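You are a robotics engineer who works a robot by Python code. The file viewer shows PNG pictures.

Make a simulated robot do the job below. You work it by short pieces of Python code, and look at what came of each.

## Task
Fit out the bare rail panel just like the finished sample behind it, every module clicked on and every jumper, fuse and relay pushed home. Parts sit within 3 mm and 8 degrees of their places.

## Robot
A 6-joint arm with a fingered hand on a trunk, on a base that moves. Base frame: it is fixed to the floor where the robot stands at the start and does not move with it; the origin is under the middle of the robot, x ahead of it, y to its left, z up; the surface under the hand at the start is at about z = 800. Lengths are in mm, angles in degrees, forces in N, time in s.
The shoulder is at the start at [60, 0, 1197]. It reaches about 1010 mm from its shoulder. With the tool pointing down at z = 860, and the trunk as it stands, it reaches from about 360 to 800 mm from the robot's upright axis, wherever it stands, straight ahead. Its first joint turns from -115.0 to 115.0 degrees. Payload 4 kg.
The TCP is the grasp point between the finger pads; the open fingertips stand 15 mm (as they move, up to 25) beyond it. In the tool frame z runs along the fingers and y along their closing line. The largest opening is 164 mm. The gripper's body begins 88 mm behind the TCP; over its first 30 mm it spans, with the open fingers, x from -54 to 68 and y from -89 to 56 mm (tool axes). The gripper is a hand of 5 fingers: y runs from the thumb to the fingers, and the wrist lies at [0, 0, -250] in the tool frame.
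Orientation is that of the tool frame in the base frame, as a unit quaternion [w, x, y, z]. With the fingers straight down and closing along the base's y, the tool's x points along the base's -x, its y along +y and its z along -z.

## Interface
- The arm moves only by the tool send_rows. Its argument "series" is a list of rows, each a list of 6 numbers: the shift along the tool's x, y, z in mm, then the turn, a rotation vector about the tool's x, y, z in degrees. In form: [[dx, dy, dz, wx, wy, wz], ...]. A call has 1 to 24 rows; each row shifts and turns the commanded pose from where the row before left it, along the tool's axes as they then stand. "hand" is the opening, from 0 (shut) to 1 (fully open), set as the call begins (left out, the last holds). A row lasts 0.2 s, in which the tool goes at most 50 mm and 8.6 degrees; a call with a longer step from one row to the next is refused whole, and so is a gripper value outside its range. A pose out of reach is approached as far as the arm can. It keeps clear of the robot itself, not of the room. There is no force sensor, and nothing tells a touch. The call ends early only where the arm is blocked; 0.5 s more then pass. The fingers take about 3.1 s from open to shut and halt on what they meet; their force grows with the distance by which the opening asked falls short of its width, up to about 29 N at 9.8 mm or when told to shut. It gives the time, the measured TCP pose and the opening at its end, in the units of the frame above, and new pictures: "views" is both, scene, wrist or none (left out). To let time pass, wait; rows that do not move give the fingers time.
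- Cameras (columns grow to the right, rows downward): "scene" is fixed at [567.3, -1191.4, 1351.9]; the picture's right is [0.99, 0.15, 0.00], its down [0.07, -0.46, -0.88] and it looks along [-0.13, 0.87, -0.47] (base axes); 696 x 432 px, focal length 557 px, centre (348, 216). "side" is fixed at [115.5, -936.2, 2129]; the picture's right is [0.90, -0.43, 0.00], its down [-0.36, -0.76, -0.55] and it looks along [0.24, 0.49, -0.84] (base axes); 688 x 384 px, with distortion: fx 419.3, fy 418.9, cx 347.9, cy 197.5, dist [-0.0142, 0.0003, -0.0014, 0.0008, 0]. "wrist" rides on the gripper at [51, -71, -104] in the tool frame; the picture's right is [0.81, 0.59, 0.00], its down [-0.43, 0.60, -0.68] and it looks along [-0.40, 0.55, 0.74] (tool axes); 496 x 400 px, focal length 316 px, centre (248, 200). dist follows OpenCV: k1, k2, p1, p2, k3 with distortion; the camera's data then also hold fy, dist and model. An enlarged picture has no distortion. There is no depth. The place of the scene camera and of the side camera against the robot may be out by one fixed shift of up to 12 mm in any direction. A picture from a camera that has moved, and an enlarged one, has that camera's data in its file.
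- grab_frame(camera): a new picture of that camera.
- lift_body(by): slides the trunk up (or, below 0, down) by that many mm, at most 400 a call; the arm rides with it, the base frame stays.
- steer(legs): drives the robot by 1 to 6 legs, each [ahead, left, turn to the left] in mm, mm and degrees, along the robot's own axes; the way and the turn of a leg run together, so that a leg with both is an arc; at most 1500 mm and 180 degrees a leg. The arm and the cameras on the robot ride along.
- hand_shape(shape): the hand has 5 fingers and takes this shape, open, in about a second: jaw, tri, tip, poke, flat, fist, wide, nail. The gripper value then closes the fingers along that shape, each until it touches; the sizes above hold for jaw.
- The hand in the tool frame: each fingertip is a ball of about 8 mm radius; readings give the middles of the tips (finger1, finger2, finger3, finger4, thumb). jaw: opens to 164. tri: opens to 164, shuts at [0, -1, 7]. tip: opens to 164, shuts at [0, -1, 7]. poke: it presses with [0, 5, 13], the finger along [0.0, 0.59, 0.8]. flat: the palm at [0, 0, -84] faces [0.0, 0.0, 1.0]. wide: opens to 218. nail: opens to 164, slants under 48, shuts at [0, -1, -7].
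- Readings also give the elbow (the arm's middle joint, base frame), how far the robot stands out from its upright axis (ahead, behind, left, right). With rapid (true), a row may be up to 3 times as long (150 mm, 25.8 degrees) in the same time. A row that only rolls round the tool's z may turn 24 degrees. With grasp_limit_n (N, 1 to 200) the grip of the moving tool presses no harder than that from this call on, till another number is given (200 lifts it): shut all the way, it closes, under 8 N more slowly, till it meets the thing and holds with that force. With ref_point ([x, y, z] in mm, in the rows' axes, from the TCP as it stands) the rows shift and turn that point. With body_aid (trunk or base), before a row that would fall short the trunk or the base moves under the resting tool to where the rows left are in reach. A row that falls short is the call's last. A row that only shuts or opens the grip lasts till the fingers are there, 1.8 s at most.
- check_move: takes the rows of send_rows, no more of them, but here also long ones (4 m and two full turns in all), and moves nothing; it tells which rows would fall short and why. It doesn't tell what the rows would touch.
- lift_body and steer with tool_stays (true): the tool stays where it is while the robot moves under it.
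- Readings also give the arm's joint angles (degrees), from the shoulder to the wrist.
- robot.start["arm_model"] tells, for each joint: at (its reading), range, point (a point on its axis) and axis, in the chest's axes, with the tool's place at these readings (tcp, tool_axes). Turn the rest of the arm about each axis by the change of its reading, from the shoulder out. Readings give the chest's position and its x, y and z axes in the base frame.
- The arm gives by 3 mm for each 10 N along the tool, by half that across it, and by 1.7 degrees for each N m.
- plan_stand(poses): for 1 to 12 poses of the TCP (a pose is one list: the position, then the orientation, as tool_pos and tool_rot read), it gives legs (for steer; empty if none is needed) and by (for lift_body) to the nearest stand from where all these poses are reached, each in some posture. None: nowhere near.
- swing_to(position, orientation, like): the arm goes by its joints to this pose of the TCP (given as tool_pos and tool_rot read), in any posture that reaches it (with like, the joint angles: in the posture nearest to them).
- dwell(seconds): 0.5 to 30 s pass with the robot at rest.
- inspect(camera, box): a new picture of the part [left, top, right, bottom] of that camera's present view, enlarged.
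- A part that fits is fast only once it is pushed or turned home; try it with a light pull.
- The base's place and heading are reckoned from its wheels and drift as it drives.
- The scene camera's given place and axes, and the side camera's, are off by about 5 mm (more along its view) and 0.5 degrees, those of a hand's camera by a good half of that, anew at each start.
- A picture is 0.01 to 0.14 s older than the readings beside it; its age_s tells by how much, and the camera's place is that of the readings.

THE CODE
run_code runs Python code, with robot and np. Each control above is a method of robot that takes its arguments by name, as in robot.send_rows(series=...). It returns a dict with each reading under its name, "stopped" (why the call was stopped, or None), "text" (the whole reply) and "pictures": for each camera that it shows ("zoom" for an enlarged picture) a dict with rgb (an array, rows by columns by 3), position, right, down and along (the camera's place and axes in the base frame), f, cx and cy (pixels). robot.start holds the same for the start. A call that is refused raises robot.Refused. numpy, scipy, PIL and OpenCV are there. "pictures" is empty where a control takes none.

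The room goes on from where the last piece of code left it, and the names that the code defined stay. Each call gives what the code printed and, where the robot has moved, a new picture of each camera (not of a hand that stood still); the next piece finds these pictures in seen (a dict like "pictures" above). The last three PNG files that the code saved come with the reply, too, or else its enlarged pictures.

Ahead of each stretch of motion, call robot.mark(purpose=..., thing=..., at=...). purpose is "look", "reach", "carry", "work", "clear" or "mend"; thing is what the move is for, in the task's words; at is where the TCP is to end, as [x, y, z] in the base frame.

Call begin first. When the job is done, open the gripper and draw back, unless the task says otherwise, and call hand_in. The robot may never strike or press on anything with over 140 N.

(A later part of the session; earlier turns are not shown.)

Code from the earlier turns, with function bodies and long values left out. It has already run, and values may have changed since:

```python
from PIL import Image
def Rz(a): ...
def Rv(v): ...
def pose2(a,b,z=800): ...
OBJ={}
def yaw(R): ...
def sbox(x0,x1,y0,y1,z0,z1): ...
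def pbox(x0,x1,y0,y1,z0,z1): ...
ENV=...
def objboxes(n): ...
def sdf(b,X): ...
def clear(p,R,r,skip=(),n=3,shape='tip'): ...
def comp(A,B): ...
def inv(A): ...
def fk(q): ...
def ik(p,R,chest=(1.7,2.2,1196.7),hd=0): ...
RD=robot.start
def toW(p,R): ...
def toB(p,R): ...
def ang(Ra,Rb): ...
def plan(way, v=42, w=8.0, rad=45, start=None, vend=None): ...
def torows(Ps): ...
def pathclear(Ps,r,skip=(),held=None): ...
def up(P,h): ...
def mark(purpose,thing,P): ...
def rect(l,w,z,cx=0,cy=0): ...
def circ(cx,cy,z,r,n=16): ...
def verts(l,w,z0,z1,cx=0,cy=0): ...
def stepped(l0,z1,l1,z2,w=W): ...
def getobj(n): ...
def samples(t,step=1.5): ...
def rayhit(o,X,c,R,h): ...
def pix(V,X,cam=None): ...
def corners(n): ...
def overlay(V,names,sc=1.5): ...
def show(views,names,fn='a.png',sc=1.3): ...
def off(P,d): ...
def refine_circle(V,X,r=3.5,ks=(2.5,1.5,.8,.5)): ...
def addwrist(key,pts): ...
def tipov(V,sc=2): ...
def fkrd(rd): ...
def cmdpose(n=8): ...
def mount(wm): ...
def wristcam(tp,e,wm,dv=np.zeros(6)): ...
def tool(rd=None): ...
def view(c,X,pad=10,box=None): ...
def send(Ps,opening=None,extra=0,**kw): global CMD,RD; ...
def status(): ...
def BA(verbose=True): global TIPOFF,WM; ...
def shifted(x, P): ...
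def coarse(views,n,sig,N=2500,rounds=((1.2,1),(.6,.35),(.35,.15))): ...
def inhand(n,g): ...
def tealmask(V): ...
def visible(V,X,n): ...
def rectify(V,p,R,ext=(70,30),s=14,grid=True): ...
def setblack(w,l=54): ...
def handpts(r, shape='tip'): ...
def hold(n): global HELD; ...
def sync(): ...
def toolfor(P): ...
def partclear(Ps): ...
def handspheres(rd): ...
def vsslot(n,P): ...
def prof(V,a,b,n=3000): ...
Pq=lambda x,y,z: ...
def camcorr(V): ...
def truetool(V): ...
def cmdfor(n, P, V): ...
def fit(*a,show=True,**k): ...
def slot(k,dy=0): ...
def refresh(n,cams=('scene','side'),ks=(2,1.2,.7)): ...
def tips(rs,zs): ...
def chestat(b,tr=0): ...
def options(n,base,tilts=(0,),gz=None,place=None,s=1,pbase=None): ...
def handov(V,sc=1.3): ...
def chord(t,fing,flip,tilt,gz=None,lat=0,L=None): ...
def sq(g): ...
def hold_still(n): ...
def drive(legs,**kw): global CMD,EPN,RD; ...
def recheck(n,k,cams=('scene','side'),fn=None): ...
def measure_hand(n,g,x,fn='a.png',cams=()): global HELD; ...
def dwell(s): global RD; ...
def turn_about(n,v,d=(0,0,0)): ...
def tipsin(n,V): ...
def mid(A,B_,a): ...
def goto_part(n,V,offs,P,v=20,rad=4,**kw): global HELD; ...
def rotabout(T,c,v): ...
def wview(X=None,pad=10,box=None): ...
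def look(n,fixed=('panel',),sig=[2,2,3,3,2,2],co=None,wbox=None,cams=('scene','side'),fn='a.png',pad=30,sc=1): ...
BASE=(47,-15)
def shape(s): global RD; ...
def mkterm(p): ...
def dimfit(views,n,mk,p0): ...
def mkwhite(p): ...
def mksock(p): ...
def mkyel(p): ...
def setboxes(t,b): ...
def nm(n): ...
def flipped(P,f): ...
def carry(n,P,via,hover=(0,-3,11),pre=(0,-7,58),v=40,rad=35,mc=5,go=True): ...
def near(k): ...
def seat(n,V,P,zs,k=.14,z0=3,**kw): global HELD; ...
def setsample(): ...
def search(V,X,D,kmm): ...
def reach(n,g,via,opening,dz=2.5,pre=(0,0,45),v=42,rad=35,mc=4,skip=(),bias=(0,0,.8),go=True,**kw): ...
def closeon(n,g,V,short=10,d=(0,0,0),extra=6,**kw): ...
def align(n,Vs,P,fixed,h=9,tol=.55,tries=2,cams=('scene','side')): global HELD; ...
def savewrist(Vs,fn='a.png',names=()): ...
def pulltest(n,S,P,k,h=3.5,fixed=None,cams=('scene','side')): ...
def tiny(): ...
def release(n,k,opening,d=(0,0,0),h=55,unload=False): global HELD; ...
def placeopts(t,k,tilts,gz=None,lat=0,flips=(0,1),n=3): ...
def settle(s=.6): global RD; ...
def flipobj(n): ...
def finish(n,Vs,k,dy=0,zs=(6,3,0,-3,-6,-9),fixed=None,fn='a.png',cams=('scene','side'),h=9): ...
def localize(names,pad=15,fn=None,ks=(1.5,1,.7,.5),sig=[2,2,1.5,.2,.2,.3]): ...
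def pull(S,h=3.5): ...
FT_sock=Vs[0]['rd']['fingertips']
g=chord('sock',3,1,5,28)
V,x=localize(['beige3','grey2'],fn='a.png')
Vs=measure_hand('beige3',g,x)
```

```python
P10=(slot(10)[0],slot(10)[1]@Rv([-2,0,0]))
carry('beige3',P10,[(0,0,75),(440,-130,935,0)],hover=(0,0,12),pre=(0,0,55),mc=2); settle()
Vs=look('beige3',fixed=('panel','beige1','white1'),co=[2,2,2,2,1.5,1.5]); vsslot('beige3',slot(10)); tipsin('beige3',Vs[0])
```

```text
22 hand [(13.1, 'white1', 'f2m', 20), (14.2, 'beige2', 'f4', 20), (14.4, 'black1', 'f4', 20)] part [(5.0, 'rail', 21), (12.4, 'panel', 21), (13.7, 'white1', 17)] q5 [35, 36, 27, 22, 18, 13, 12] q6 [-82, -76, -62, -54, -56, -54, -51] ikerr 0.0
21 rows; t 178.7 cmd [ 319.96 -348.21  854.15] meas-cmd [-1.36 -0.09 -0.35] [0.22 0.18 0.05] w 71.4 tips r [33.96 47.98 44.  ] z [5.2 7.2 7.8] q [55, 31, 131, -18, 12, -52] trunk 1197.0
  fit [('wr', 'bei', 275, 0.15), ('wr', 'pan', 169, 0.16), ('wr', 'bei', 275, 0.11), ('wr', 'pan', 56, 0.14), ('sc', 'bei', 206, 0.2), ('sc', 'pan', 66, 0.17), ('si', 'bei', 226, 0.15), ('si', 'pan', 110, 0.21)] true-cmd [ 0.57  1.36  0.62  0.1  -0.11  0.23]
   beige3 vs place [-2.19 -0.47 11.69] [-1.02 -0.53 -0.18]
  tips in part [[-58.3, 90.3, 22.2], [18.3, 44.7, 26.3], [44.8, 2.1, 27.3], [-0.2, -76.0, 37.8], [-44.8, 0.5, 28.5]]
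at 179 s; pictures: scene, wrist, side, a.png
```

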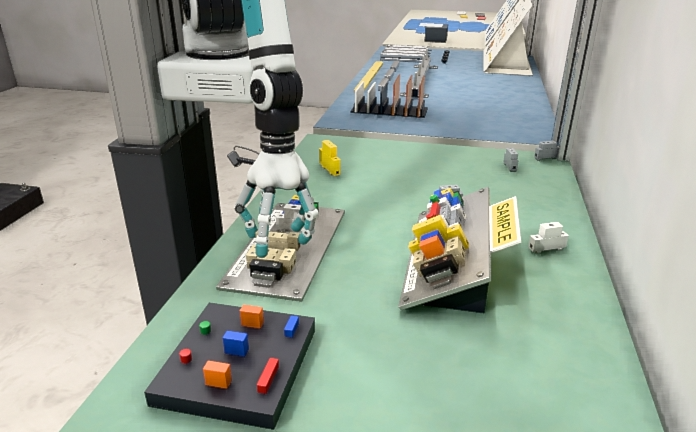

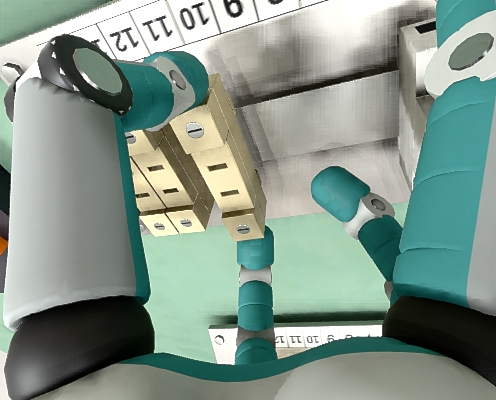

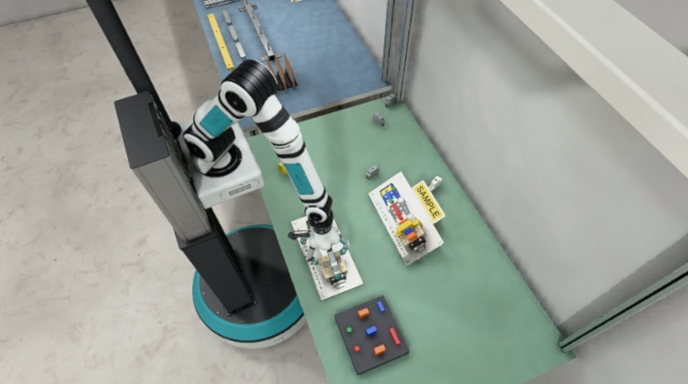

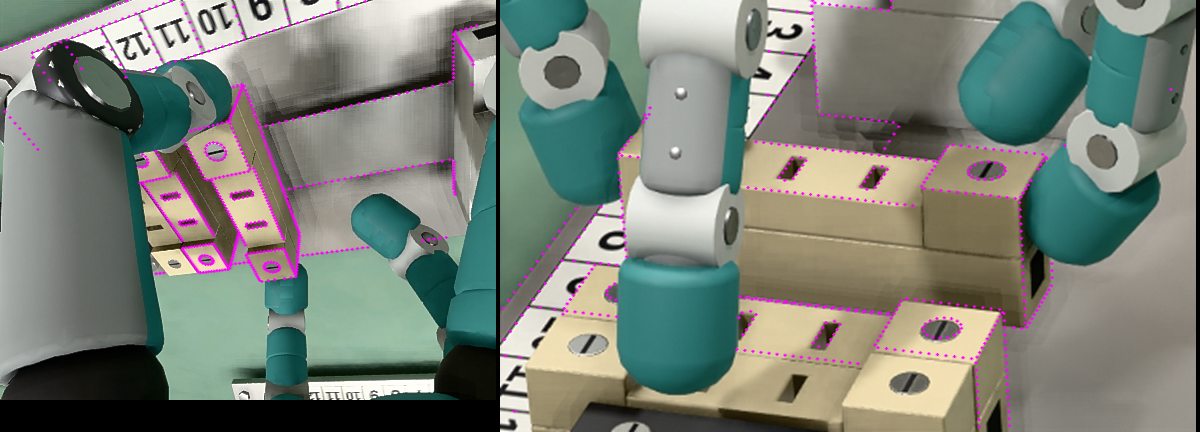

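```python
def finish(n,Vs,k,dy=0,zs=(6,3,0,-3,-6,-9),fixed=None,fn='a.png',cams=('scene','side'),h=9,roll=0):
    P=slot(k,dy); P=(P[0],P[1]@Rv([roll,0,0])); fixed=fixed or near(k); mark('work',nm(n),toolfor(P))
    Vs,p,e=align(n,Vs,P,fixed,tries=1,cams=cams,h=h); assert max(abs(p[:2]))<1.6 and max(abs(e))<2.5 and abs(p[2]-h)<2
    S=seat(n,Vs[0],P,zs); Vs=look(n,fixed=fixed,co=[1,1.5,2,3,2,2],fn=fn,cams=cams); p,e=vsslot(n,slot(k)); tipsin(n,Vs[0]); return S,Vs,p,e
fx=('panel','beige1','white1')
S,Vs,p,e=finish('beige3',Vs,10,dy=0.2,fixed=fx,roll=-2.7)
if abs(p[2])<1.2:
    Vs,p,e=pulltest('beige3',S,slot(10),10,h=0.5,fixed=fx); tipsin('beige3',Vs[0])
```

```text
2 rows; t 180.2 cmd [ 322.48 -346.74  850.97] meas-cmd [-0.98 -0.36 -0.17] [ 0.   -0.05 -0.13] w 71.5 tips r [35.56 48.88 45.21] z [4.9 8.1 7. ] q [54, 31, 132, -30, 10, -39] trunk 1197.0
  fit [('wr', 'bei', 276, 0.15), ('wr', 'pan', 166, 0.12), ('wr', 'bei', 273, 0.11), ('wr', 'pan', 57, 0.14), ('sc', 'bei', 186, 0.16), ('sc', 'pan', 57, 0.18), ('si', 'bei', 224, 0.16), ('si', 'pan', 116, 0.18)] true-cmd [ 0.45  1.05  0.12 -0.05 -0.38  0.11]
   beige3 vs place [-0.13 -0.78  8.59] [-0.14 -0.3  -0.14]
8 rows; t 182.3 cmd [ 322.57 -347.85  833.4 ] meas-cmd [-0.27 -0.45  6.2 ] [-0.14  0.23 -0.22] w 72.7 tips r [32.52 47.8  45.21] z [4.3 5.4 7. ] q [54, 34, 131, -34, 10, -35] trunk 1196.3
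  fit [('wr', 'bei', 249, 0.13), ('wr', 'pan', 156, 0.12), ('wr', 'bei', 248, 0.11), ('wr', 'pan', 53, 0.13), ('sc', 'bei', 182, 0.15), ('sc', 'pan', 48, 0.12), ('si', 'bei', 216, 0.22), ('si', 'pan', 110, 0.14)] true-cmd [ 1.54  1.04  6.24 -0.13 -0.03 -0.07]
   beige3 vs place [ 0.04  0.13 -0.46] [-0.1  -0.21  0.34]
  tips in part [[-56.5, 90.3, 16.0], [17.8, 42.2, 22.4], [44.8, 1.9, 26.9], [0.4, -75.5, 38.8], [-43.7, 0.9, 26.4]]
2 rows; t 183.2 cmd [ 322.72 -346.46  842.9 ] meas-cmd [-0.02 -0.64 -1.2 ] [ 0.2   0.11 -0.22] w 71.0 tips r [33.34 48.02 46.51] z [4.2 7.3 7.3] q [54, 33, 131, -30, 10, -39] trunk 1196.5
  fit [('wr', 'bei', 250, 0.13), ('wr', 'pan', 161, 0.12), ('wr', 'bei', 251, 0.11), ('wr', 'pan', 57, 0.1), ('sc', 'bei', 184, 0.15), ('sc', 'pan', 56, 0.12), ('si', 'bei', 212, 0.2), ('si', 'pan', 119, 0.13)] true-cmd [ 1.5   0.43 -0.57  0.24 -0.09 -0.05]
   beige3 vs place [ 0.05  0.21 -0.34] [-0.58  0.06  0.19]
  tips in part [[-56.8, 90.8, 19.5], [19.0, 42.8, 25.7], [44.7, 1.4, 27.9], [0.5, -75.2, 40.2], [-45.5, 2.3, 28.2]]
at 183 s; pictures: scene, wrist, side, a.png
```

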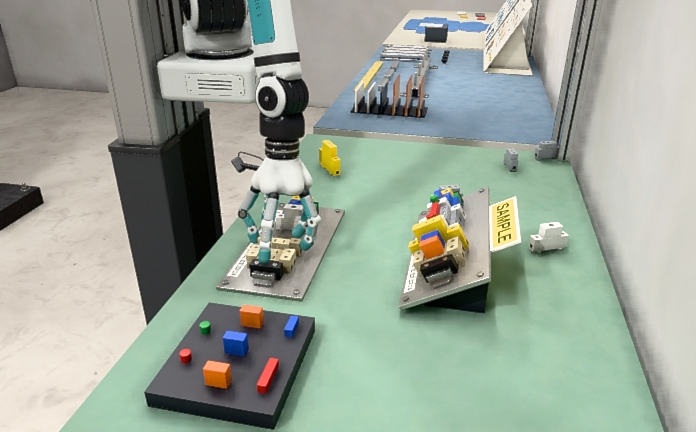

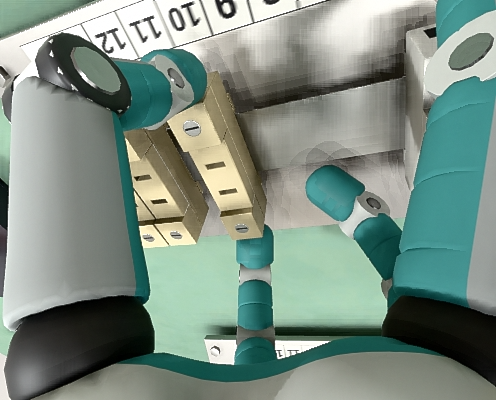

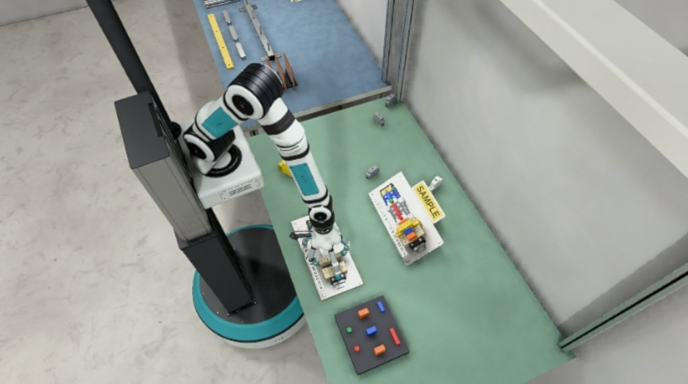

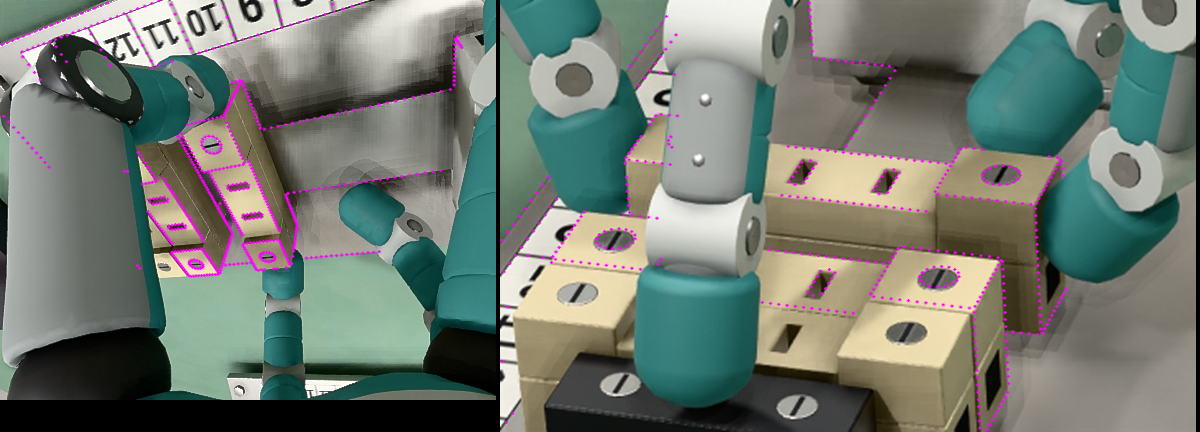

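```python
release('beige3',10,91)
for m in ['grey1','grey2','grey3','white2']: print(m,OBJ[m][1],yaw(OBJ[m][2]))
placeopts('term',6,(6,10,13),gz=42.3,flips=(0,))
options('grey1',BASE,tilts=(10,),gz=42.3); options('grey2',BASE,tilts=(10,),gz=42.3); options('grey3',BASE,tilts=(10,),gz=42.3); options('white2',BASE,tilts=(10,),gz=48)
tiny()
```

```text
3 rows; t 185.0 cmd [ 322.72 -346.46  842.9 ] meas-cmd [ 0.58 -0.54 -1.7 ] [ 0.27  0.21 -0.07] w 90.5 tips r [53.24 53.87 52.5 ] z [5.7 6.9 6.8] q [54, 33, 131, -30, 10, -38] trunk 1196.7
grey1 [627.   -95.95 800.  ] 17.41631161920785
grey2 [781.33 142.26 800.  ] 102.11299534378546
grey3 [879.42 219.03 800.  ] 21.438853213103027
white2 [ 810.66 -251.59  800.  ] 23.33937246995282
 place 6 fing 2 s 1 tilt 6 sq [(-3.2, 'earth', 'f1'), (2.3, 'white1', 'tht'), (2.3, 'white1', 'tht')] open [(3.9, 'white1', 'tht'), (7.7, 'white1', 'tht')] (array([ 55.,  32., 130.,   9.,  24., -42.]), 0.0)
 place 6 fing 2 s 1 tilt 10 sq [(2.0, 'earth', 'f1'), (2.3, 'white1', 'tht'), (2.3, 'white1', 'tht')] open [(4.1, 'white1', 'tht'), (7.7, 'white1', 'tht')] (array([ 57.,  33., 127.,  13.,  28., -47.]), 0.0)
 place 6 fing 2 s 1 tilt 13 sq [(2.2, 'white1', 'tht'), (2.2, 'white1', 'tht'), (2.8, 'beige3', 'f4')] open [(4.2, 'white1', 'tht'), (7.4, 'beige3', 'f3t')] (array([ 58.,  34., 125.,  14.,  32., -49.]), 0.0)
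 place 6 fing 3 s 1 tilt 6 sq [(-3.2, 'earth', 'f4'), (2.6, 'white1', 'tht'), (2.8, 'white1', 'tht')] open [(3.9, 'white1', 'f3t'), (7.7, 'white1', 'f3t')] (array([ 55.,  32., 130.,   9.,  23., 102.]), 0.0)
 place 6 fing 3 s 1 tilt 10 sq [(2.0, 'earth', 'f4'), (2.6, 'white1', 'tht'), (2.8, 'white1', 'tht')] open [(4.1, 'white1', 'f3t'), (7.7, 'white1', 'f3t')] (array([ 57.,  33., 127.,  13.,  28.,  97.]), 0.0)
 place 6 fing 3 s 1 tilt 13 sq [(2.6, 'beige3', 'f1'), (2.6, 'white1', 'tht'), (2.7, 'white1', 'tht')] open [(4.2, 'white1', 'f3t'), (7.5, 'beige3', 'f2t')] (array([ 58.,  34., 125.,  14.,  32.,  95.]), 0.0)
grey1 fing 2 flip 0 tilt 10 open (-21.0, 'smods', 'f4') squeezed (-13.8, 'spanel', 'f4') (array([ 14.,  48.,  97.,  13.,  41., -24.]), 0.0) 0.0
grey1 fing 2 flip 1 tilt 10 open (-11.2, 'sstand', 'f1') squeezed (-5.7, 'spanel', 'f1') (array([  9.,  43., 107.,  -3.,  26., 172.]), 43.4) 40.3
grey1 fing 3 flip 0 tilt 10 open (7.5, 'spanel', 'f1') squeezed (17.2, 'sstand', 'f2p') (array([ 14.,  48.,  97.,  13.,  41., 120.]), 0.0) 0.0
grey1 fing 3 flip 1 tilt 10 open (-11.2, 'sstand', 'f4') squeezed (-5.7, 'spanel', 'f4') (array([  4.,  44., 107., -21.,  27., -21.]), 0.0) 0.0
grey2 fing 2 flip 0 tilt 10 open (24.4, 'wall', 'f4') squeezed (20.5, 'table', 'f4') (array([-13.,  82.,  29.,   0.,  78., -71.]), 0.0) 5.5
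grey2 fing 2 flip 1 tilt 10 open (26.7, 'table', 'f3t') squeezed (20.5, 'table', 'f4') (array([-13.,  59.,  76.,  -0.,  36., 109.]), 0.0) 0.0
grey2 fing 3 flip 0 tilt 10 open (-5.4, 'grey3', 'f1') squeezed (-11.4, 'grey3', 'f1') (array([-13.,  82.,  29.,   0.,  78.,  73.]), 0.0) 5.5
grey2 fing 3 flip 1 tilt 10 open (26.7, 'table', 'f2t') squeezed (20.5, 'table', 'f1') (array([ -13.,   59.,   76.,   -0.,   36., -107.]), 0.0) 0.0
grey3 fing 2 flip 0 tilt 10 open (-26.6, 'post', 'palm') squeezed (-26.6, 'post', 'palm') (array([-13.,  91.,  12.,  10.,  73.,   7.]), 44.4) 39.3
grey3 fing 2 flip 1 tilt 10 open (-28.7, 'wall', 'cam') squeezed (-28.7, 'wall', 'cam') (array([ -20.,   91.,   12.,  -10.,   72., -161.]), 37.7) 32.5
grey3 fing 3 flip 0 tilt 10 open (-64.7, 'wall', 'cam') squeezed (-64.7, 'wall', 'cam') (array([-13.,  91.,  12.,  10.,  73., 151.]), 44.4) 39.2
grey3 fing 3 flip 1 tilt 10 open (-18.4, 'post', 'f3t') squeezed (-17.0, 'post', 'f3m') (array([-20.,  91.,  12., -10.,  72., -17.]), 37.8) 32.5
white2 fing 2 flip 0 tilt 10 open (9.2, 'sign', 'thp') squeezed (19.9, 'wall', 'wrist') (array([ 22.,  90.,  14.,   7.,  81., -28.]), 18.6) 21.5
white2 fing 2 flip 1 tilt 10 open (8.7, 'wall', 'cam') squeezed (8.7, 'wall', 'cam') (array([ 16.,  70.,  52., -10.,  52., 165.]), 0.0) 0.0
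white2 fing 3 flip 0 tilt 10 open (-26.6, 'wall', 'cam') squeezed (-26.6, 'wall', 'cam') (array([ 22.,  90.,  14.,   7.,  81., 116.]), 18.6) 21.5
white2 fing 3 flip 1 tilt 10 open (-3.2, 'spanel', 'f1') squeezed (17.8, 'sstand', 'f1') (array([ 16.,  70.,  52., -10.,  52., -51.]), 0.0) 0.0
at 185 s; pictures: scene, wrist, side, z.png
```

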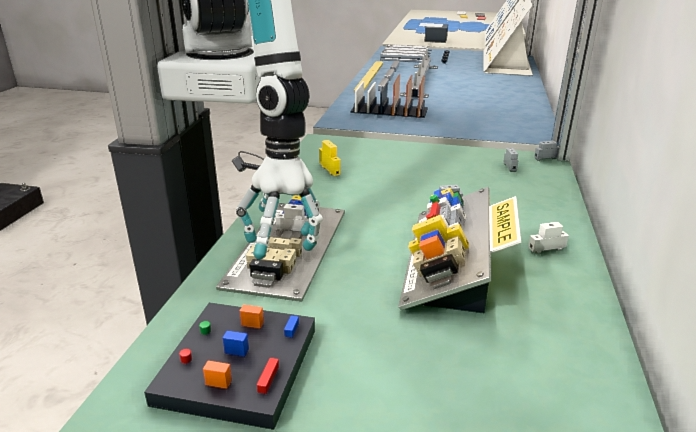

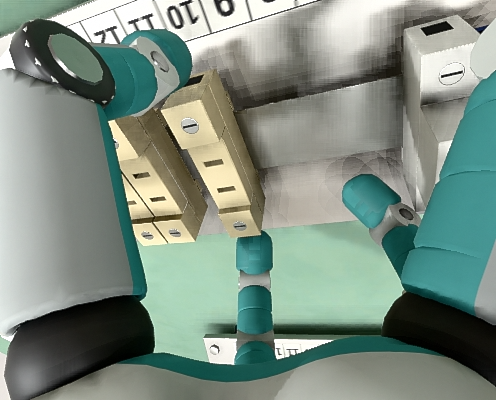

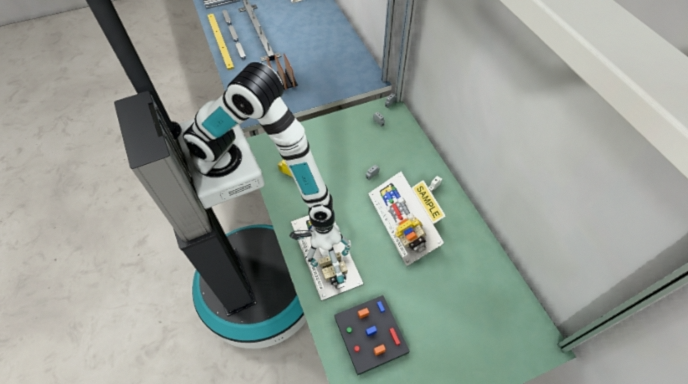

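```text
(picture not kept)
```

```python
print(RD['text']); print({k:(np.round(b[0]).tolist(),np.round(b[2]).tolist()) if len(b)==3 else b for k,b in ENV.items()})
z=robot.inspect(camera='side',box=[130,130,370,384])
z=robot.inspect(camera='scene',box=[440,100,600,200])
```

```text
time: 185.0
tool_pos: [323.3, -347.0, 841.2]
tool_rot: [0.035, 0.607, 0.792, -0.061]
grip_width: 90.5
shape: tri
fingertips: [[112.3, -35.8, -10.8], [31.8, 42.7, 5.7], [-31.5, 43.7, 6.9], [-113.2, -37.3, -10.7], [-0.4, -52.5, 6.8]]
joint angles: [54.0, 33.3, 0.0, 131.4, -30.9, 10.9, -38.8]
elbow: [242.8, -191.2, 1469.5]
joints allow a turn about the tool's z of: [210.0, -130.0]
trunk travel left (down, up): [-725.0, 265.0]
robot x, y, heading: [46.9, -14.4, 0.2]
stands out: [357.0, 349.0, 309.0, 463.0]
chest position: [50.3, -12.7, 1196.7]
chest axes: [[1.0, 0.0008, -0.0006], [-0.0008, 1.0, 0.0005], [0.0006, -0.0005, 1.0]]
{'table': ([550.0, -300.0, 750.0], [380.0, 620.0, 50.0]), 'wall': ([1130.0, 42.0, 1200.0], [200.0, 1500.0, 700.0]), 'post': ([926.0, 225.0, 1300.0], [15.0, 15.0, 500.0]), 'post2': ([945.0, 410.0, 1300.0], [25.0, 25.0, 500.0]), 'spanel': ([624.0, -338.0, 850.0], [75.0, 160.0, 4.0]), 'smods': ([602.0, -337.0, 889.0], [46.0, 130.0, 41.0]), 'sign': ([709.0, -342.0, 900.0], [24.0, 81.0, 3.0]), 'sstand': ([650.0, -339.0, 835.0], [40.0, 150.0, 45.0]), 'panel': ([327.0, -319.0, 804.0], [75.0, 160.0, 4.0]), 'rail': ([327.0, -319.0, 812.0], [18.0, 143.0, 4.0]), 'stopF': ([335.0, -188.0, 821.0], [20.0, 4.0, 6.0]), 'stopN': ([319.0, -449.0, 820.0], [20.0, 4.0, 6.0]), 'tray': ([336.0, -639.0, 813.0], [85.0, 95.0, 13.0])}
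at 185 s; pictures: 650_zoom.png, 651_zoom.png
```

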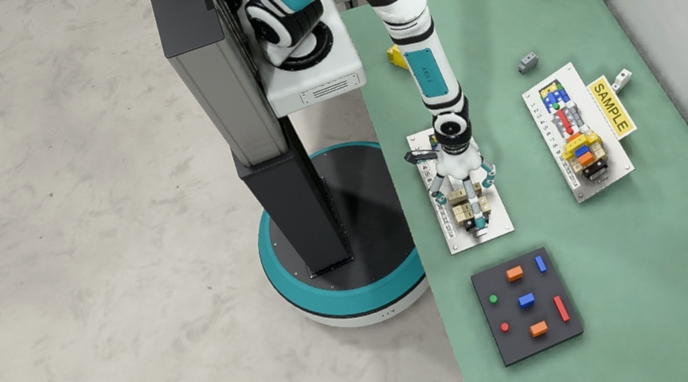

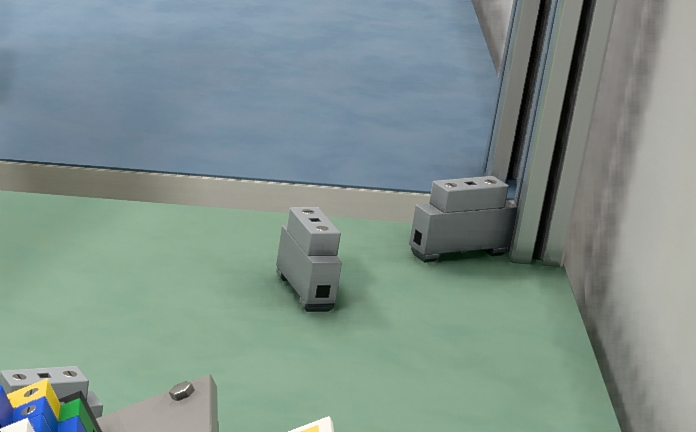

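```python
g=chord('term',2,0,10,42.3)
T=tool(); mark('clear',nm('beige3'),up(T,60))
G=reach('grey2',g,[(0,0,62),(440,-140,945,0)],54,pre=(-8,0,50),skip=['beige3'],mc=1.5,go=False,bias=(2.5,1,1.8))
```

```text
22 hand [(16.7, 'white1', 'f2t', 1), (26.8, 'wall', 'f4', 20), (27.8, 'table', 'f3t', 20)] q4 [-32, -18, -15, -9, -5, -2, 0, 0, 0] q5 [11, 20, 26, 33, 41, 52, 68, 77, 77] q6 [-37, -50, -48, -48, -53, -60, -68, -71, -71] ikerr 0.0
at 185 s; pictures: none, as the robot has not moved
```

```python
def rise(n,h=35,d=(0,0,0),**kw):
    T=tool(); E=off(T,np.array(d,float)+[0,0,h]); mark('clear',nm(n),E); send([T,(T[0]*.6+E[0]*.4,T[1]),E],**kw)
rise('beige3',30)
G=reach('grey2',g,[(0,0,35),(440,-140,945,0)],54,pre=(-8,0,50),mc=1.5,bias=(2.5,1,1.8)); settle()
V,x=localize(['grey2'],fn='a.png'); tipsin('grey2',V)
recheck('beige3',10); recheck('beige1',12); recheck('beige2',13); recheck('black1',14)
```

```text
2 rows; t 186.0 cmd [ 322.72 -346.46  872.9 ] meas-cmd [2.78 0.06 0.2 ] [ 0.27  0.21 -0.07] w 90.5 tips r [53.24 53.87 52.5 ] z [5.7 6.9 6.8] q [53, 28, 132, -22, 14, -46] trunk 1196.7
21 hand [(26.6, 'white1', 'f2t', 1), (26.8, 'wall', 'f4', 19), (27.8, 'table', 'f3t', 19)] q4 [-24, -17, -13, -8, -4, -2, 0, 0] q5 [14, 21, 28, 35, 44, 56, 75, 77] q6 [-46, -50, -47, -49, -55, -62, -71, -71] ikerr 0.0
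20 rows; t 190.6 cmd [788.78 143.4  848.31] meas-cmd [ 2.22  1.5  -1.11] [ 0.06  0.09 -0.22] w 54.2 tips r [34.76 33.69 34.31] z [5.8 7.1 7. ] q [-12, 79, 34, 0, 76, -71] trunk 1195.6
 resid [(wrist, grey2, 225, 0.12)]
  true-cmd [ 0.38  4.34  0.99  0.06  0.04 -0.21] yaw 101.9
  tips in part [[4.3, 106.9, 80.6], [37.0, 2.2, 45.4], [23.7, -34.3, 37.6], [-63.9, -102.2, 40.1], [-28.6, 3.7, 44.4]]
 resid [(scene, beige3, 253, 0.12), (side, beige3, 310, 0.1)]
   beige3 vs place [-0.11  0.21 -0.08] [0.33 0.27 0.29]
 resid [(scene, beige1, 192, 0.1), (side, beige1, 224, 0.08)]
   beige1 vs place [-0.13 -0.79  0.3 ] [1.42 0.06 0.33]
 resid [(scene, beige2, 272, 0.13), (side, beige2, 273, 0.1)]
   beige2 vs place [-0.13 -0.57  0.07] [1.81 0.06 0.48]
 resid [(scene, black1, 153, 0.1), (side, black1, 145, 0.14)]
   black1 vs place [-0.27  0.88 -0.06] [ 3.03 -0.08  0.08]
at 191 s; pictures: scene, wrist, side, a.png
```

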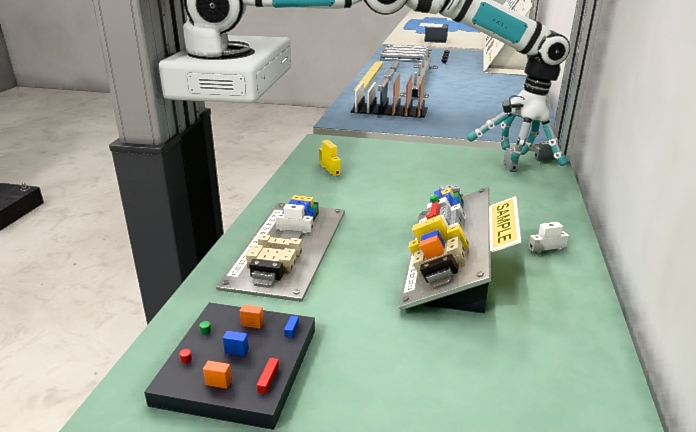

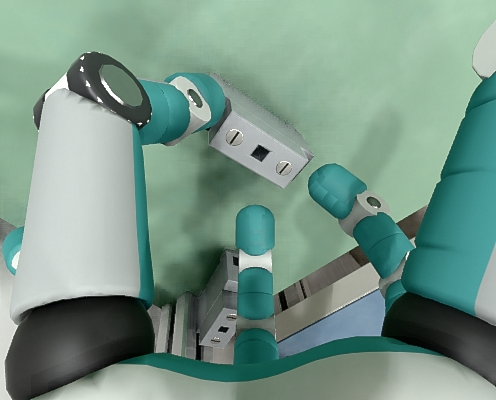

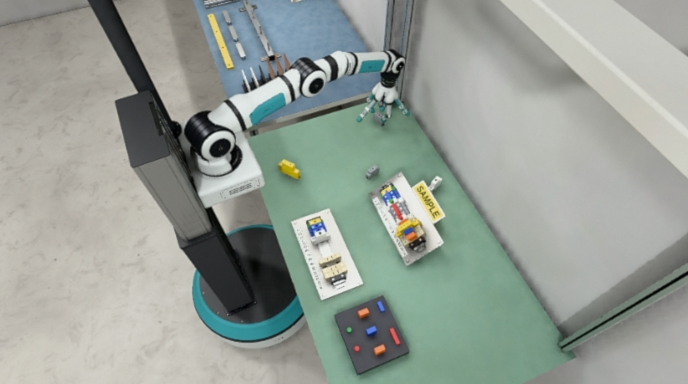

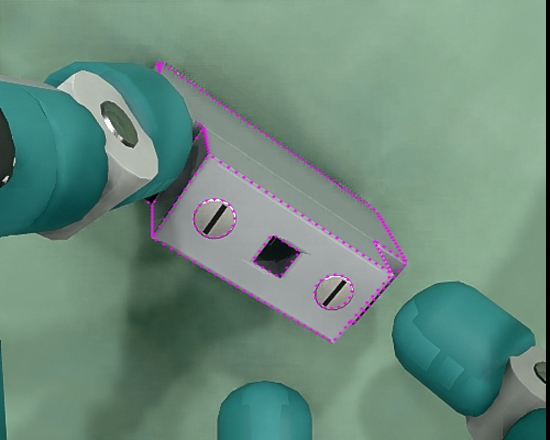

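```python
Vc=wview(corners('grey3'),40); Vc['cam']=V['cam']; show([Vc],['grey3'],'b.png',1.5)
closeon('grey2',g,V,short=10,d=(0,-0.7,0),grasp_limit_n=12)
Vs=measure_hand('grey2',g,x); tipsin('grey2',Vs[0])
carry('grey2',slot(6),[(-12,0,75),(440,-130,945,0)],hover=(0,-3,12),pre=(0,-7,62),mc=2,go=False)
```

```text
corr [-3.73 -2.08 -1.69]
1 rows; t 192.3 cmd [791.58 140.18 846.62] meas-cmd [ 0.12 -0.38  0.18] [-0.07  0.14  0.21] w 54.2 tips r [34.76 33.69 34.31] z [5.8 7.1 7. ] q [-12, 79, 33, 0, 76, -71] trunk 1195.6
7 rows; t 194.5 cmd [791.58 140.18 846.62] meas-cmd [ 0.22 -0.38  0.68] [0.04 0.14 0.21] w 39.7 tips r [28.78 17.84 25.5 ] z [6.  2.5 4.3] q [-12, 79, 33, 0, 76, -72] trunk 1195.6
 resid [(wrist, grey2, 197, 0.11)]
  in hand vs plan: shift [ 1.6  -2.48  0.81] turn [ 0.97  0.88 -1.03]
  tips in part [[-3.3, 88.5, 59.3], [26.4, 0.5, 42.5], [9.6, -21.0, 42.4], [-59.1, -88.3, 30.2], [-25.9, 0.5, 43.6]]
22 hand [(3.0, 'white1', 'f2t', 20), (14.7, 'beige1', 'f4', 20), (15.4, 'earth', 'f1', 20)] part [(2.8, 'white1', 19), (5.2, 'rail', 21), (12.6, 'panel', 21)] q5 [78, 67, 51, 41, 36, 30, 28] q6 [-72, -65, -52, -45, -46, -48, -48] ikerr 0.0
at 195 s; pictures: scene, wrist, side, b.png, a.png
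```

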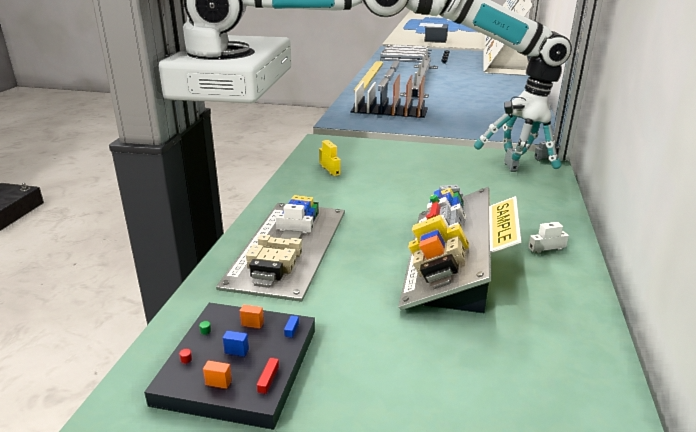

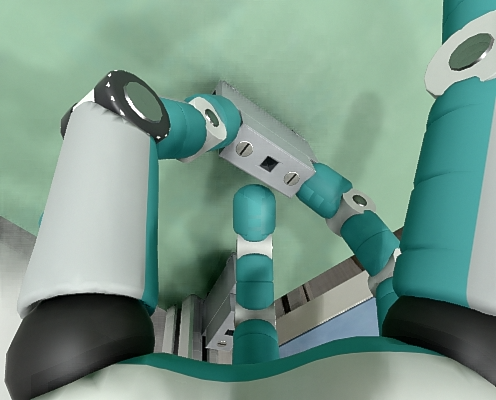

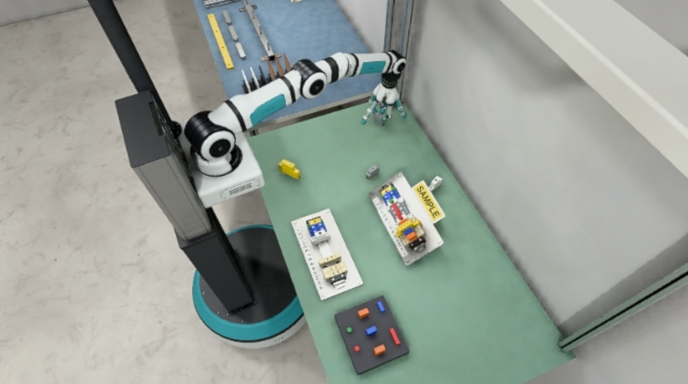

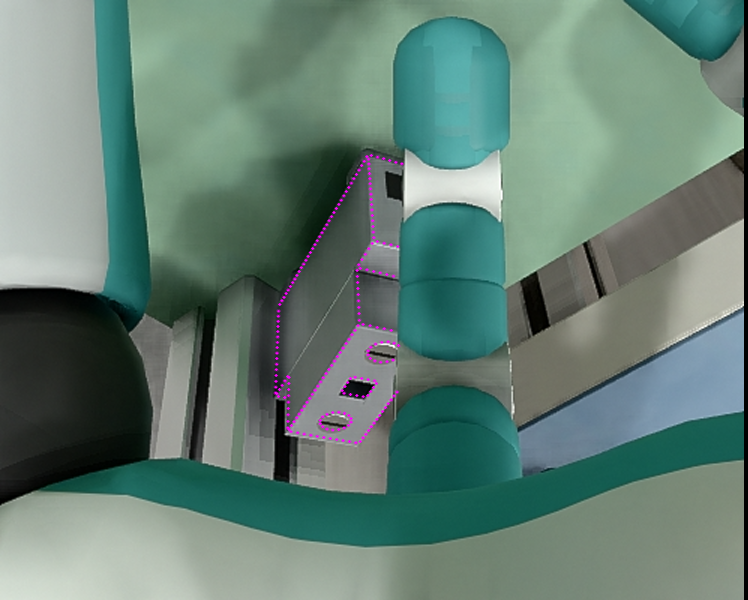

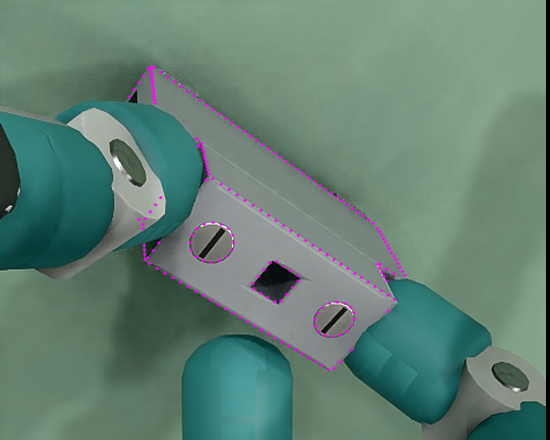

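```python
carry('grey2',slot(6),[(-12,0,75),(440,-130,945,0)],hover=(0,-3.5,12),pre=(0,-9,64),mc=2); settle()
Vs=look('grey2',fixed=near(6),co=[2,2,2,3,1.5,1.5]); vsslot('grey2',slot(6)); tipsin('grey2',Vs[0]); vsslot('white1',slot(5))
```

```text
22 hand [(3.5, 'white1', 'f2t', 20), (14.5, 'beige1', 'f4', 20), (15.3, 'earth', 'f1', 20)] part [(5.1, 'white1', 19), (5.2, 'rail', 21), (12.6, 'panel', 21)] q5 [78, 67, 51, 41, 36, 30, 28] q6 [-72, -65, -52, -45, -46, -48, -48] ikerr 0.0
21 rows; t 199.1 cmd [ 324.03 -303.97  867.52] meas-cmd [  0.87 -10.93   1.58] [-0.58 -0.2   0.19] w 38.5 tips r [35.2  16.01 12.5 ] z [7.7 2.2 0. ] q [58, 30, 128, 11, 28, -48] trunk 1196.7
  fit [('wr', 'gre', 99, 0.39), ('wr', 'pan', 138, 0.11), ('wr', 'gre', 55, 0.23), ('sc', 'gre', 83, 0.11), ('sc', 'pan', 150, 0.07), ('si', 'pan', 118, 0.07)] true-cmd [ 2.25 -9.29  3.97 -0.73 -0.33  0.52]
   grey2 vs place [ 1.22 -1.35 11.72] [-1.17  0.85  1.08]
  tips in part [[-4.3, 73.2, 60.5], [31.3, -12.8, 44.7], [5.8, -34.1, 45.8], [-61.3, -101.2, 31.3], [-15.1, -17.3, 50.2]]
   white1 vs place [-0.17 -0.32 -0.14] [-0.02  0.08  0.63]
at 200 s; pictures: scene, wrist, side, a.png
```

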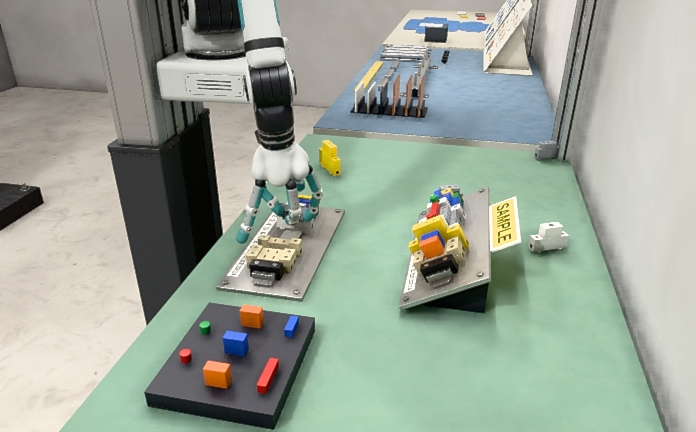

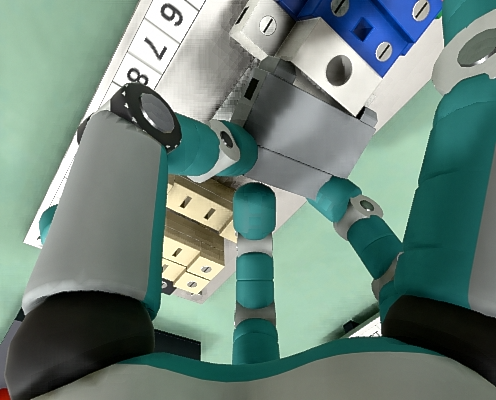

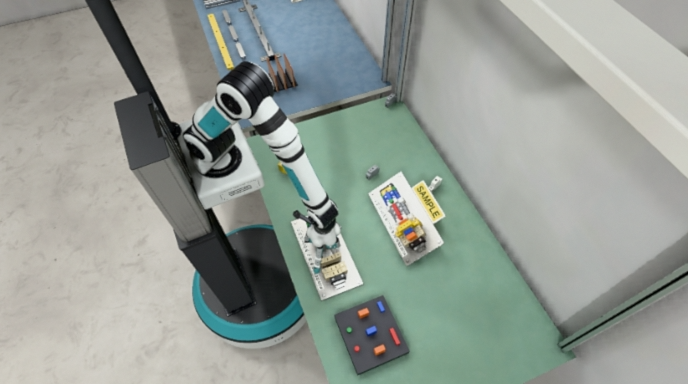

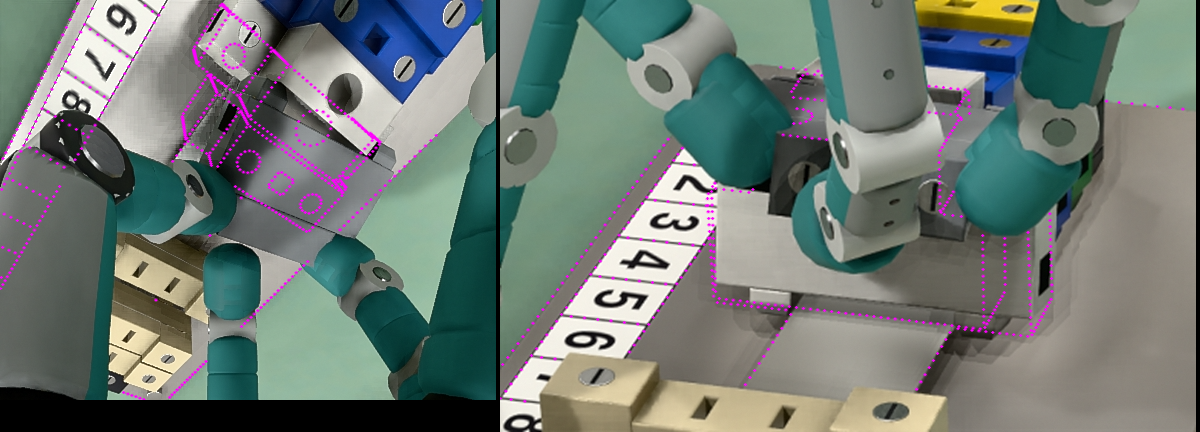

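```python
print(RD['fingertips'])
c=slot(6)[0]+[0,0,45]; X=c+np.array([[a,b,d] for a in(-45,45) for b in(-40,40) for d in(-35,30)])
Vs=[wview(X,0),view('scene',X,0),view('side',X,0)]
Image.fromarray(Vs[0]['rgb']).resize((992,800),Image.LANCZOS).save('a.png'); Image.fromarray(Vs[1]['rgb']).resize((1044,648),Image.LANCZOS).save('b.png'); Image.fromarray(Vs[2]['rgb']).resize((1032,576),Image.LANCZOS).save('c.png')
```

```text
[[90.4, -29.2, 5.1], [17.4, 30.6, 7.7], [-10.0, 12.5, 2.2], [-95.4, -31.3, 3.2], [0.3, -12.5, 0.0]]
at 200 s; pictures: a.png, b.png, c.png
```

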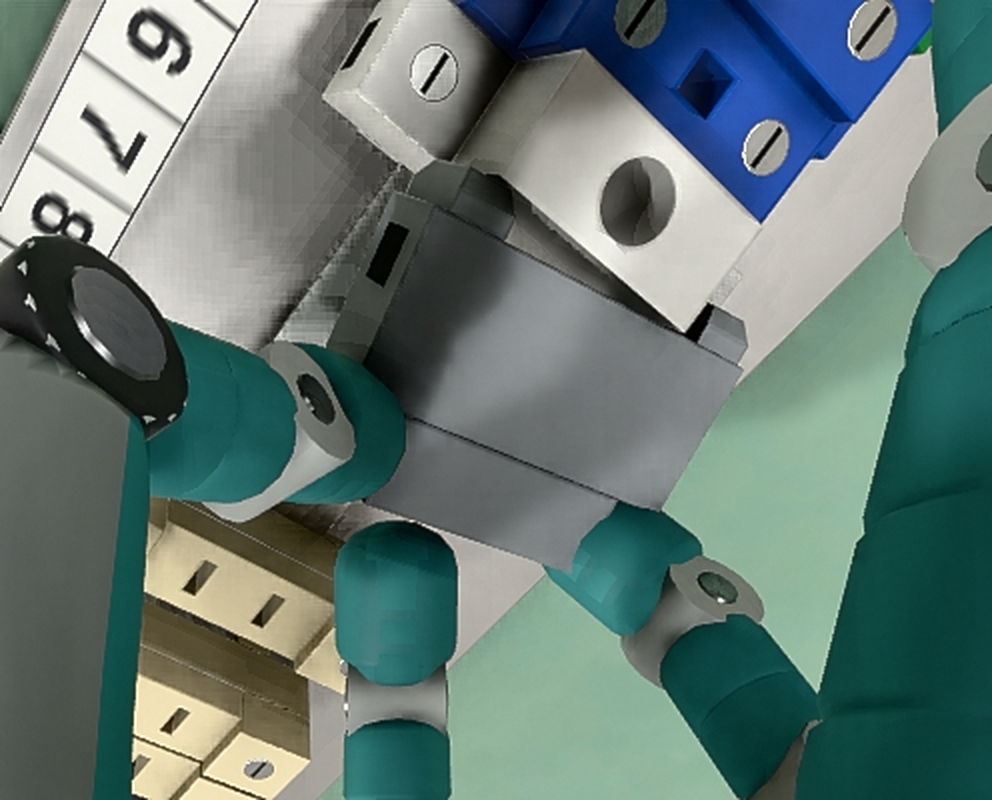

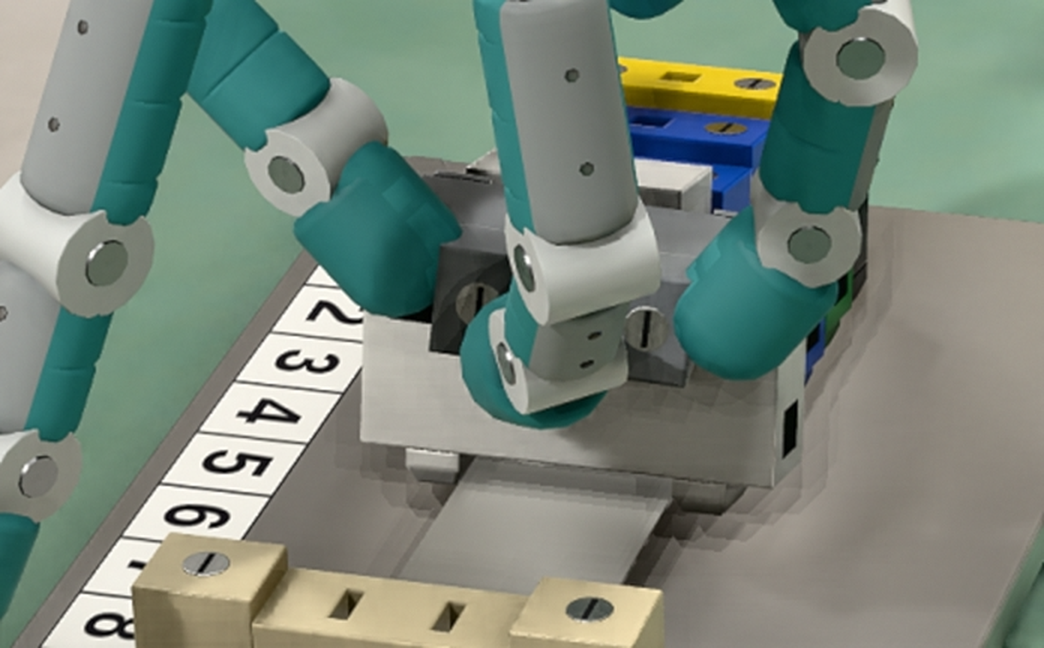

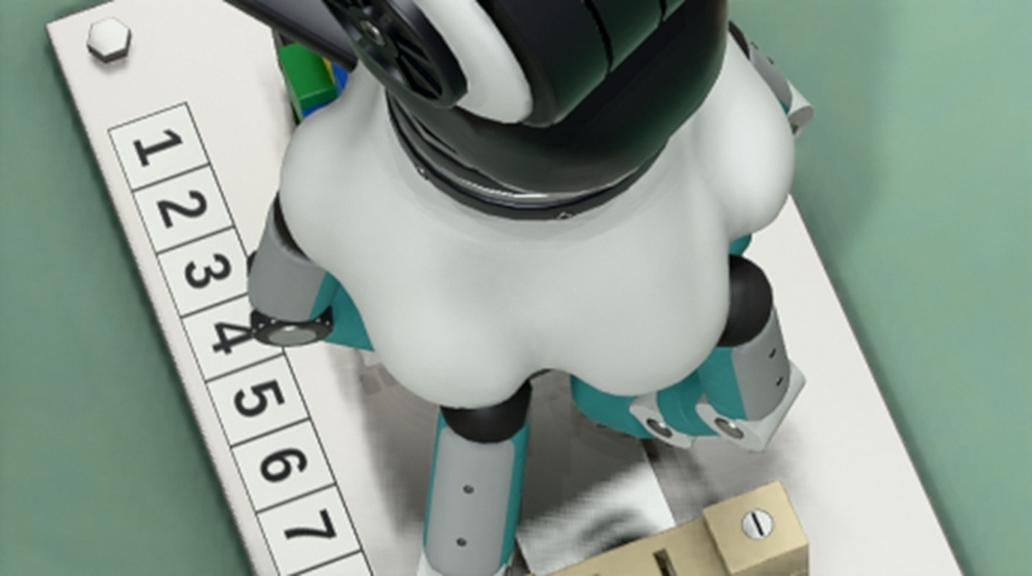

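```python
W0=wview(X,25); x0=fit([W0],{},['panel','blue1','beige3'],camsig=[2,2,2.5,.3,.3,.3],ks=(3.5,3,2,1.2,.7),show='r'); Vs[0]['cam']=W0['cam']; print(camcorr(W0))
Tt=truetool(W0); tp=Tt[0]+np.array(RD['fingertips'])@Tt[1].T; S6=slot(6); print('tips in slot 6 frame',((tp-S6[0])@S6[1]).round(1))
R0=S6[1]@Rz(12)@Rv([85,0,0]); c0=(tp[1]+tp[4])/2; OBJ['grey2'][1:]=[c0-R0@[0,0,41],R0]
print(coarse(Vs[:2],'grey2',[4,4,4,12,8,8],N=8000)); print(coarse(Vs[:2],'grey2',[2,2,2,5,4,4],N=5000))
fit(Vs[:2],{'grey2':[2,2,2,4,4,4],'white1':[1,2,1,3,1,2]},['panel'],ks=(1.5,1,.7,.5),show='r')
vsslot('white1',slot(5)); vsslot('grey2',S6); tipsin('grey2',W0); show(Vs[:2],['grey2','white1'],'a.png',1.2)
```

```text
resid [(wrist, panel, 153, 0.13), (wrist, blue1, 95, 0.45), (wrist, beige3, 101, 0.14)]
[ 2.06 -9.8   3.63 -0.71 -0.48  0.47]
tips in slot 6 frame [[  -3.7   72.5   70.5]
 [  33.3  -13.2   56. ]
 [   8.1  -34.9   57.8]
 [ -57.8 -103.5   45.4]
 [ -13.   -18.4   62.1]]
[  2.91   2.27   0.48 -10.08   4.5    1.84]
[ 0.6   0.33  0.21  0.06 -0.08  3.53]
 resid [(wrist, grey2, 57, 0.32), (wrist, white1, 85, 0.28), (wrist, panel, 92, 0.1), (scene, grey2, 50, 0.28), (scene, white1, 64, 0.3), (scene, panel, 181, 0.14)]
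   white1 vs place [0.36 0.79 0.07] [ 1.43  0.05 -0.82]
   grey2 vs place [ 1.89 22.38 51.01] [74.78 -3.84 18.38]
  tips in part [[11.8, 31.0, -42.7], [18.9, -7.9, 43.1], [-11.7, -7.4, 56.4], [-96.5, -25.6, 97.3], [-26.2, 3.4, 36.2]]
at 200 s; pictures: a.png
```

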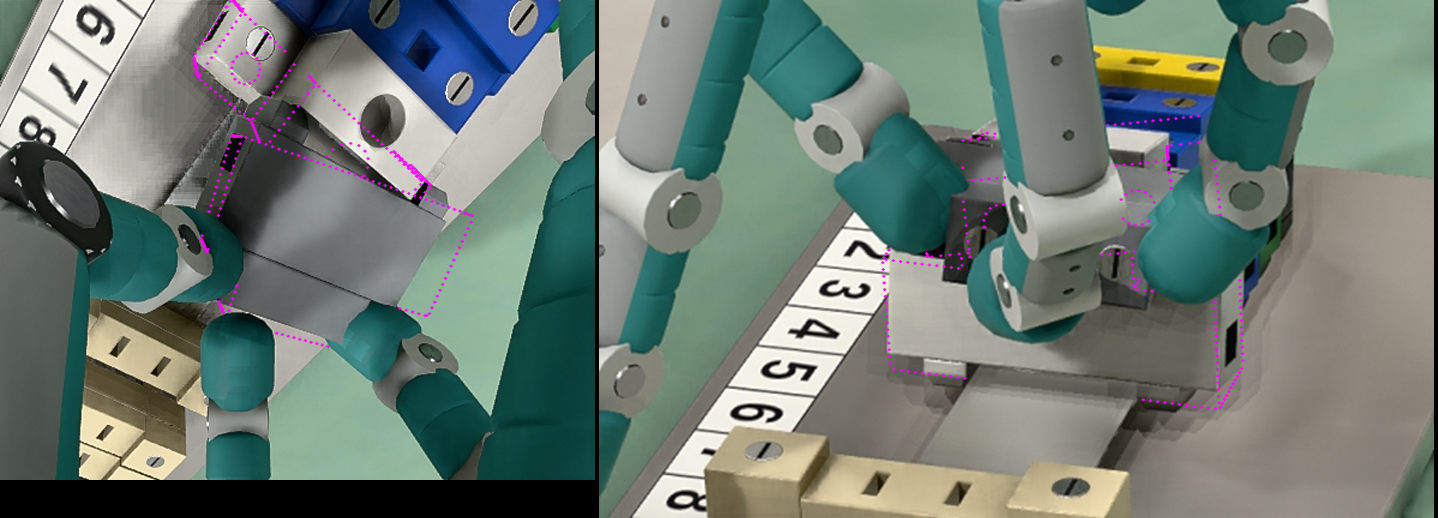

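```python
from scipy.optimize import least_squares
def pnp(n,obs,p0,R0):
    def res(x):
        R=R0@Rv(x[3:]); return np.concatenate([(pix(V,(p0+x[:3]+np.array(P,float)@R.T)[None])[0]-np.array(u)/s) for V,s,P,u in obs])
    r=least_squares(res,np.zeros(6)); OBJ[n][1:]=[p0+r.x[:3],R0@Rv(r.x[3:])]; print(np.round(r.fun,1))
obs=[(Vs[0],2,(-28.75,8.6,6.25),(432,212)),(Vs[0],2,(28.75,8.6,6.25),(742,366)),(Vs[0],2,(28.75,8.6,31.9),(662,512)),(Vs[0],2,(-28.75,-8.6,6.25),(392,192)),(Vs[0],2,(-19.85,8.6,46),(362,502)),
(Vs[1],1.5,(-19.85,8.6,46),(440,240)),(Vs[1],1.5,(-19.85,-8.6,46),(430,350)),(Vs[1],1.5,(19.85,-8.6,46),(686,386))]
pnp('grey2',obs,*OBJ['grey2'][1:]); vsslot('grey2',S6)
OBJ['white1'][1:]=[slot(5)[0].copy(),slot(5)[1].copy()]
coarse(Vs[:2],'white1',[1,2,1,3,1,2],N=4000)
fit(Vs[:2],{'grey2':[2,2,2,4,4,4],'white1':[1,2,1,3,1,2]},['panel'],ks=(1.,.7,.5),show='r')
vsslot('white1',slot(5)); vsslot('grey2',S6); tipsin('grey2',W0); show(Vs[:2],['grey2','white1','blue1'],'a.png',1.2)
```

```text
[ 0.5 -1.9  1.2  0.4 -1.7  0.2 -1.2  0.   1.5  2.   0.8  1.9 -0.3 -0.4 -0.8 -0.9]
   grey2 vs place [ 3.12 22.16 46.  ] [77.83  7.1   9.29]
 resid [(wrist, grey2, 126, 0.13), (wrist, white1, 80, 0.25), (wrist, panel, 97, 0.1), (scene, grey2, 75, 0.15), (scene, white1, 95, 0.24), (scene, panel, 181, 0.14)]
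   white1 vs place [ 0.44 -1.37 -0.3 ] [-4.74  0.12 -2.82]
   grey2 vs place [ 3.17 22.4  46.52] [79.04  6.8   8.79]
  tips in part [[-2.0, 33.0, -45.1], [23.0, 4.5, 41.4], [-5.2, -0.3, 58.4], [-78.8, -32.2, 111.0], [-23.9, 5.4, 39.6]]
at 200 s; pictures: a.png
```

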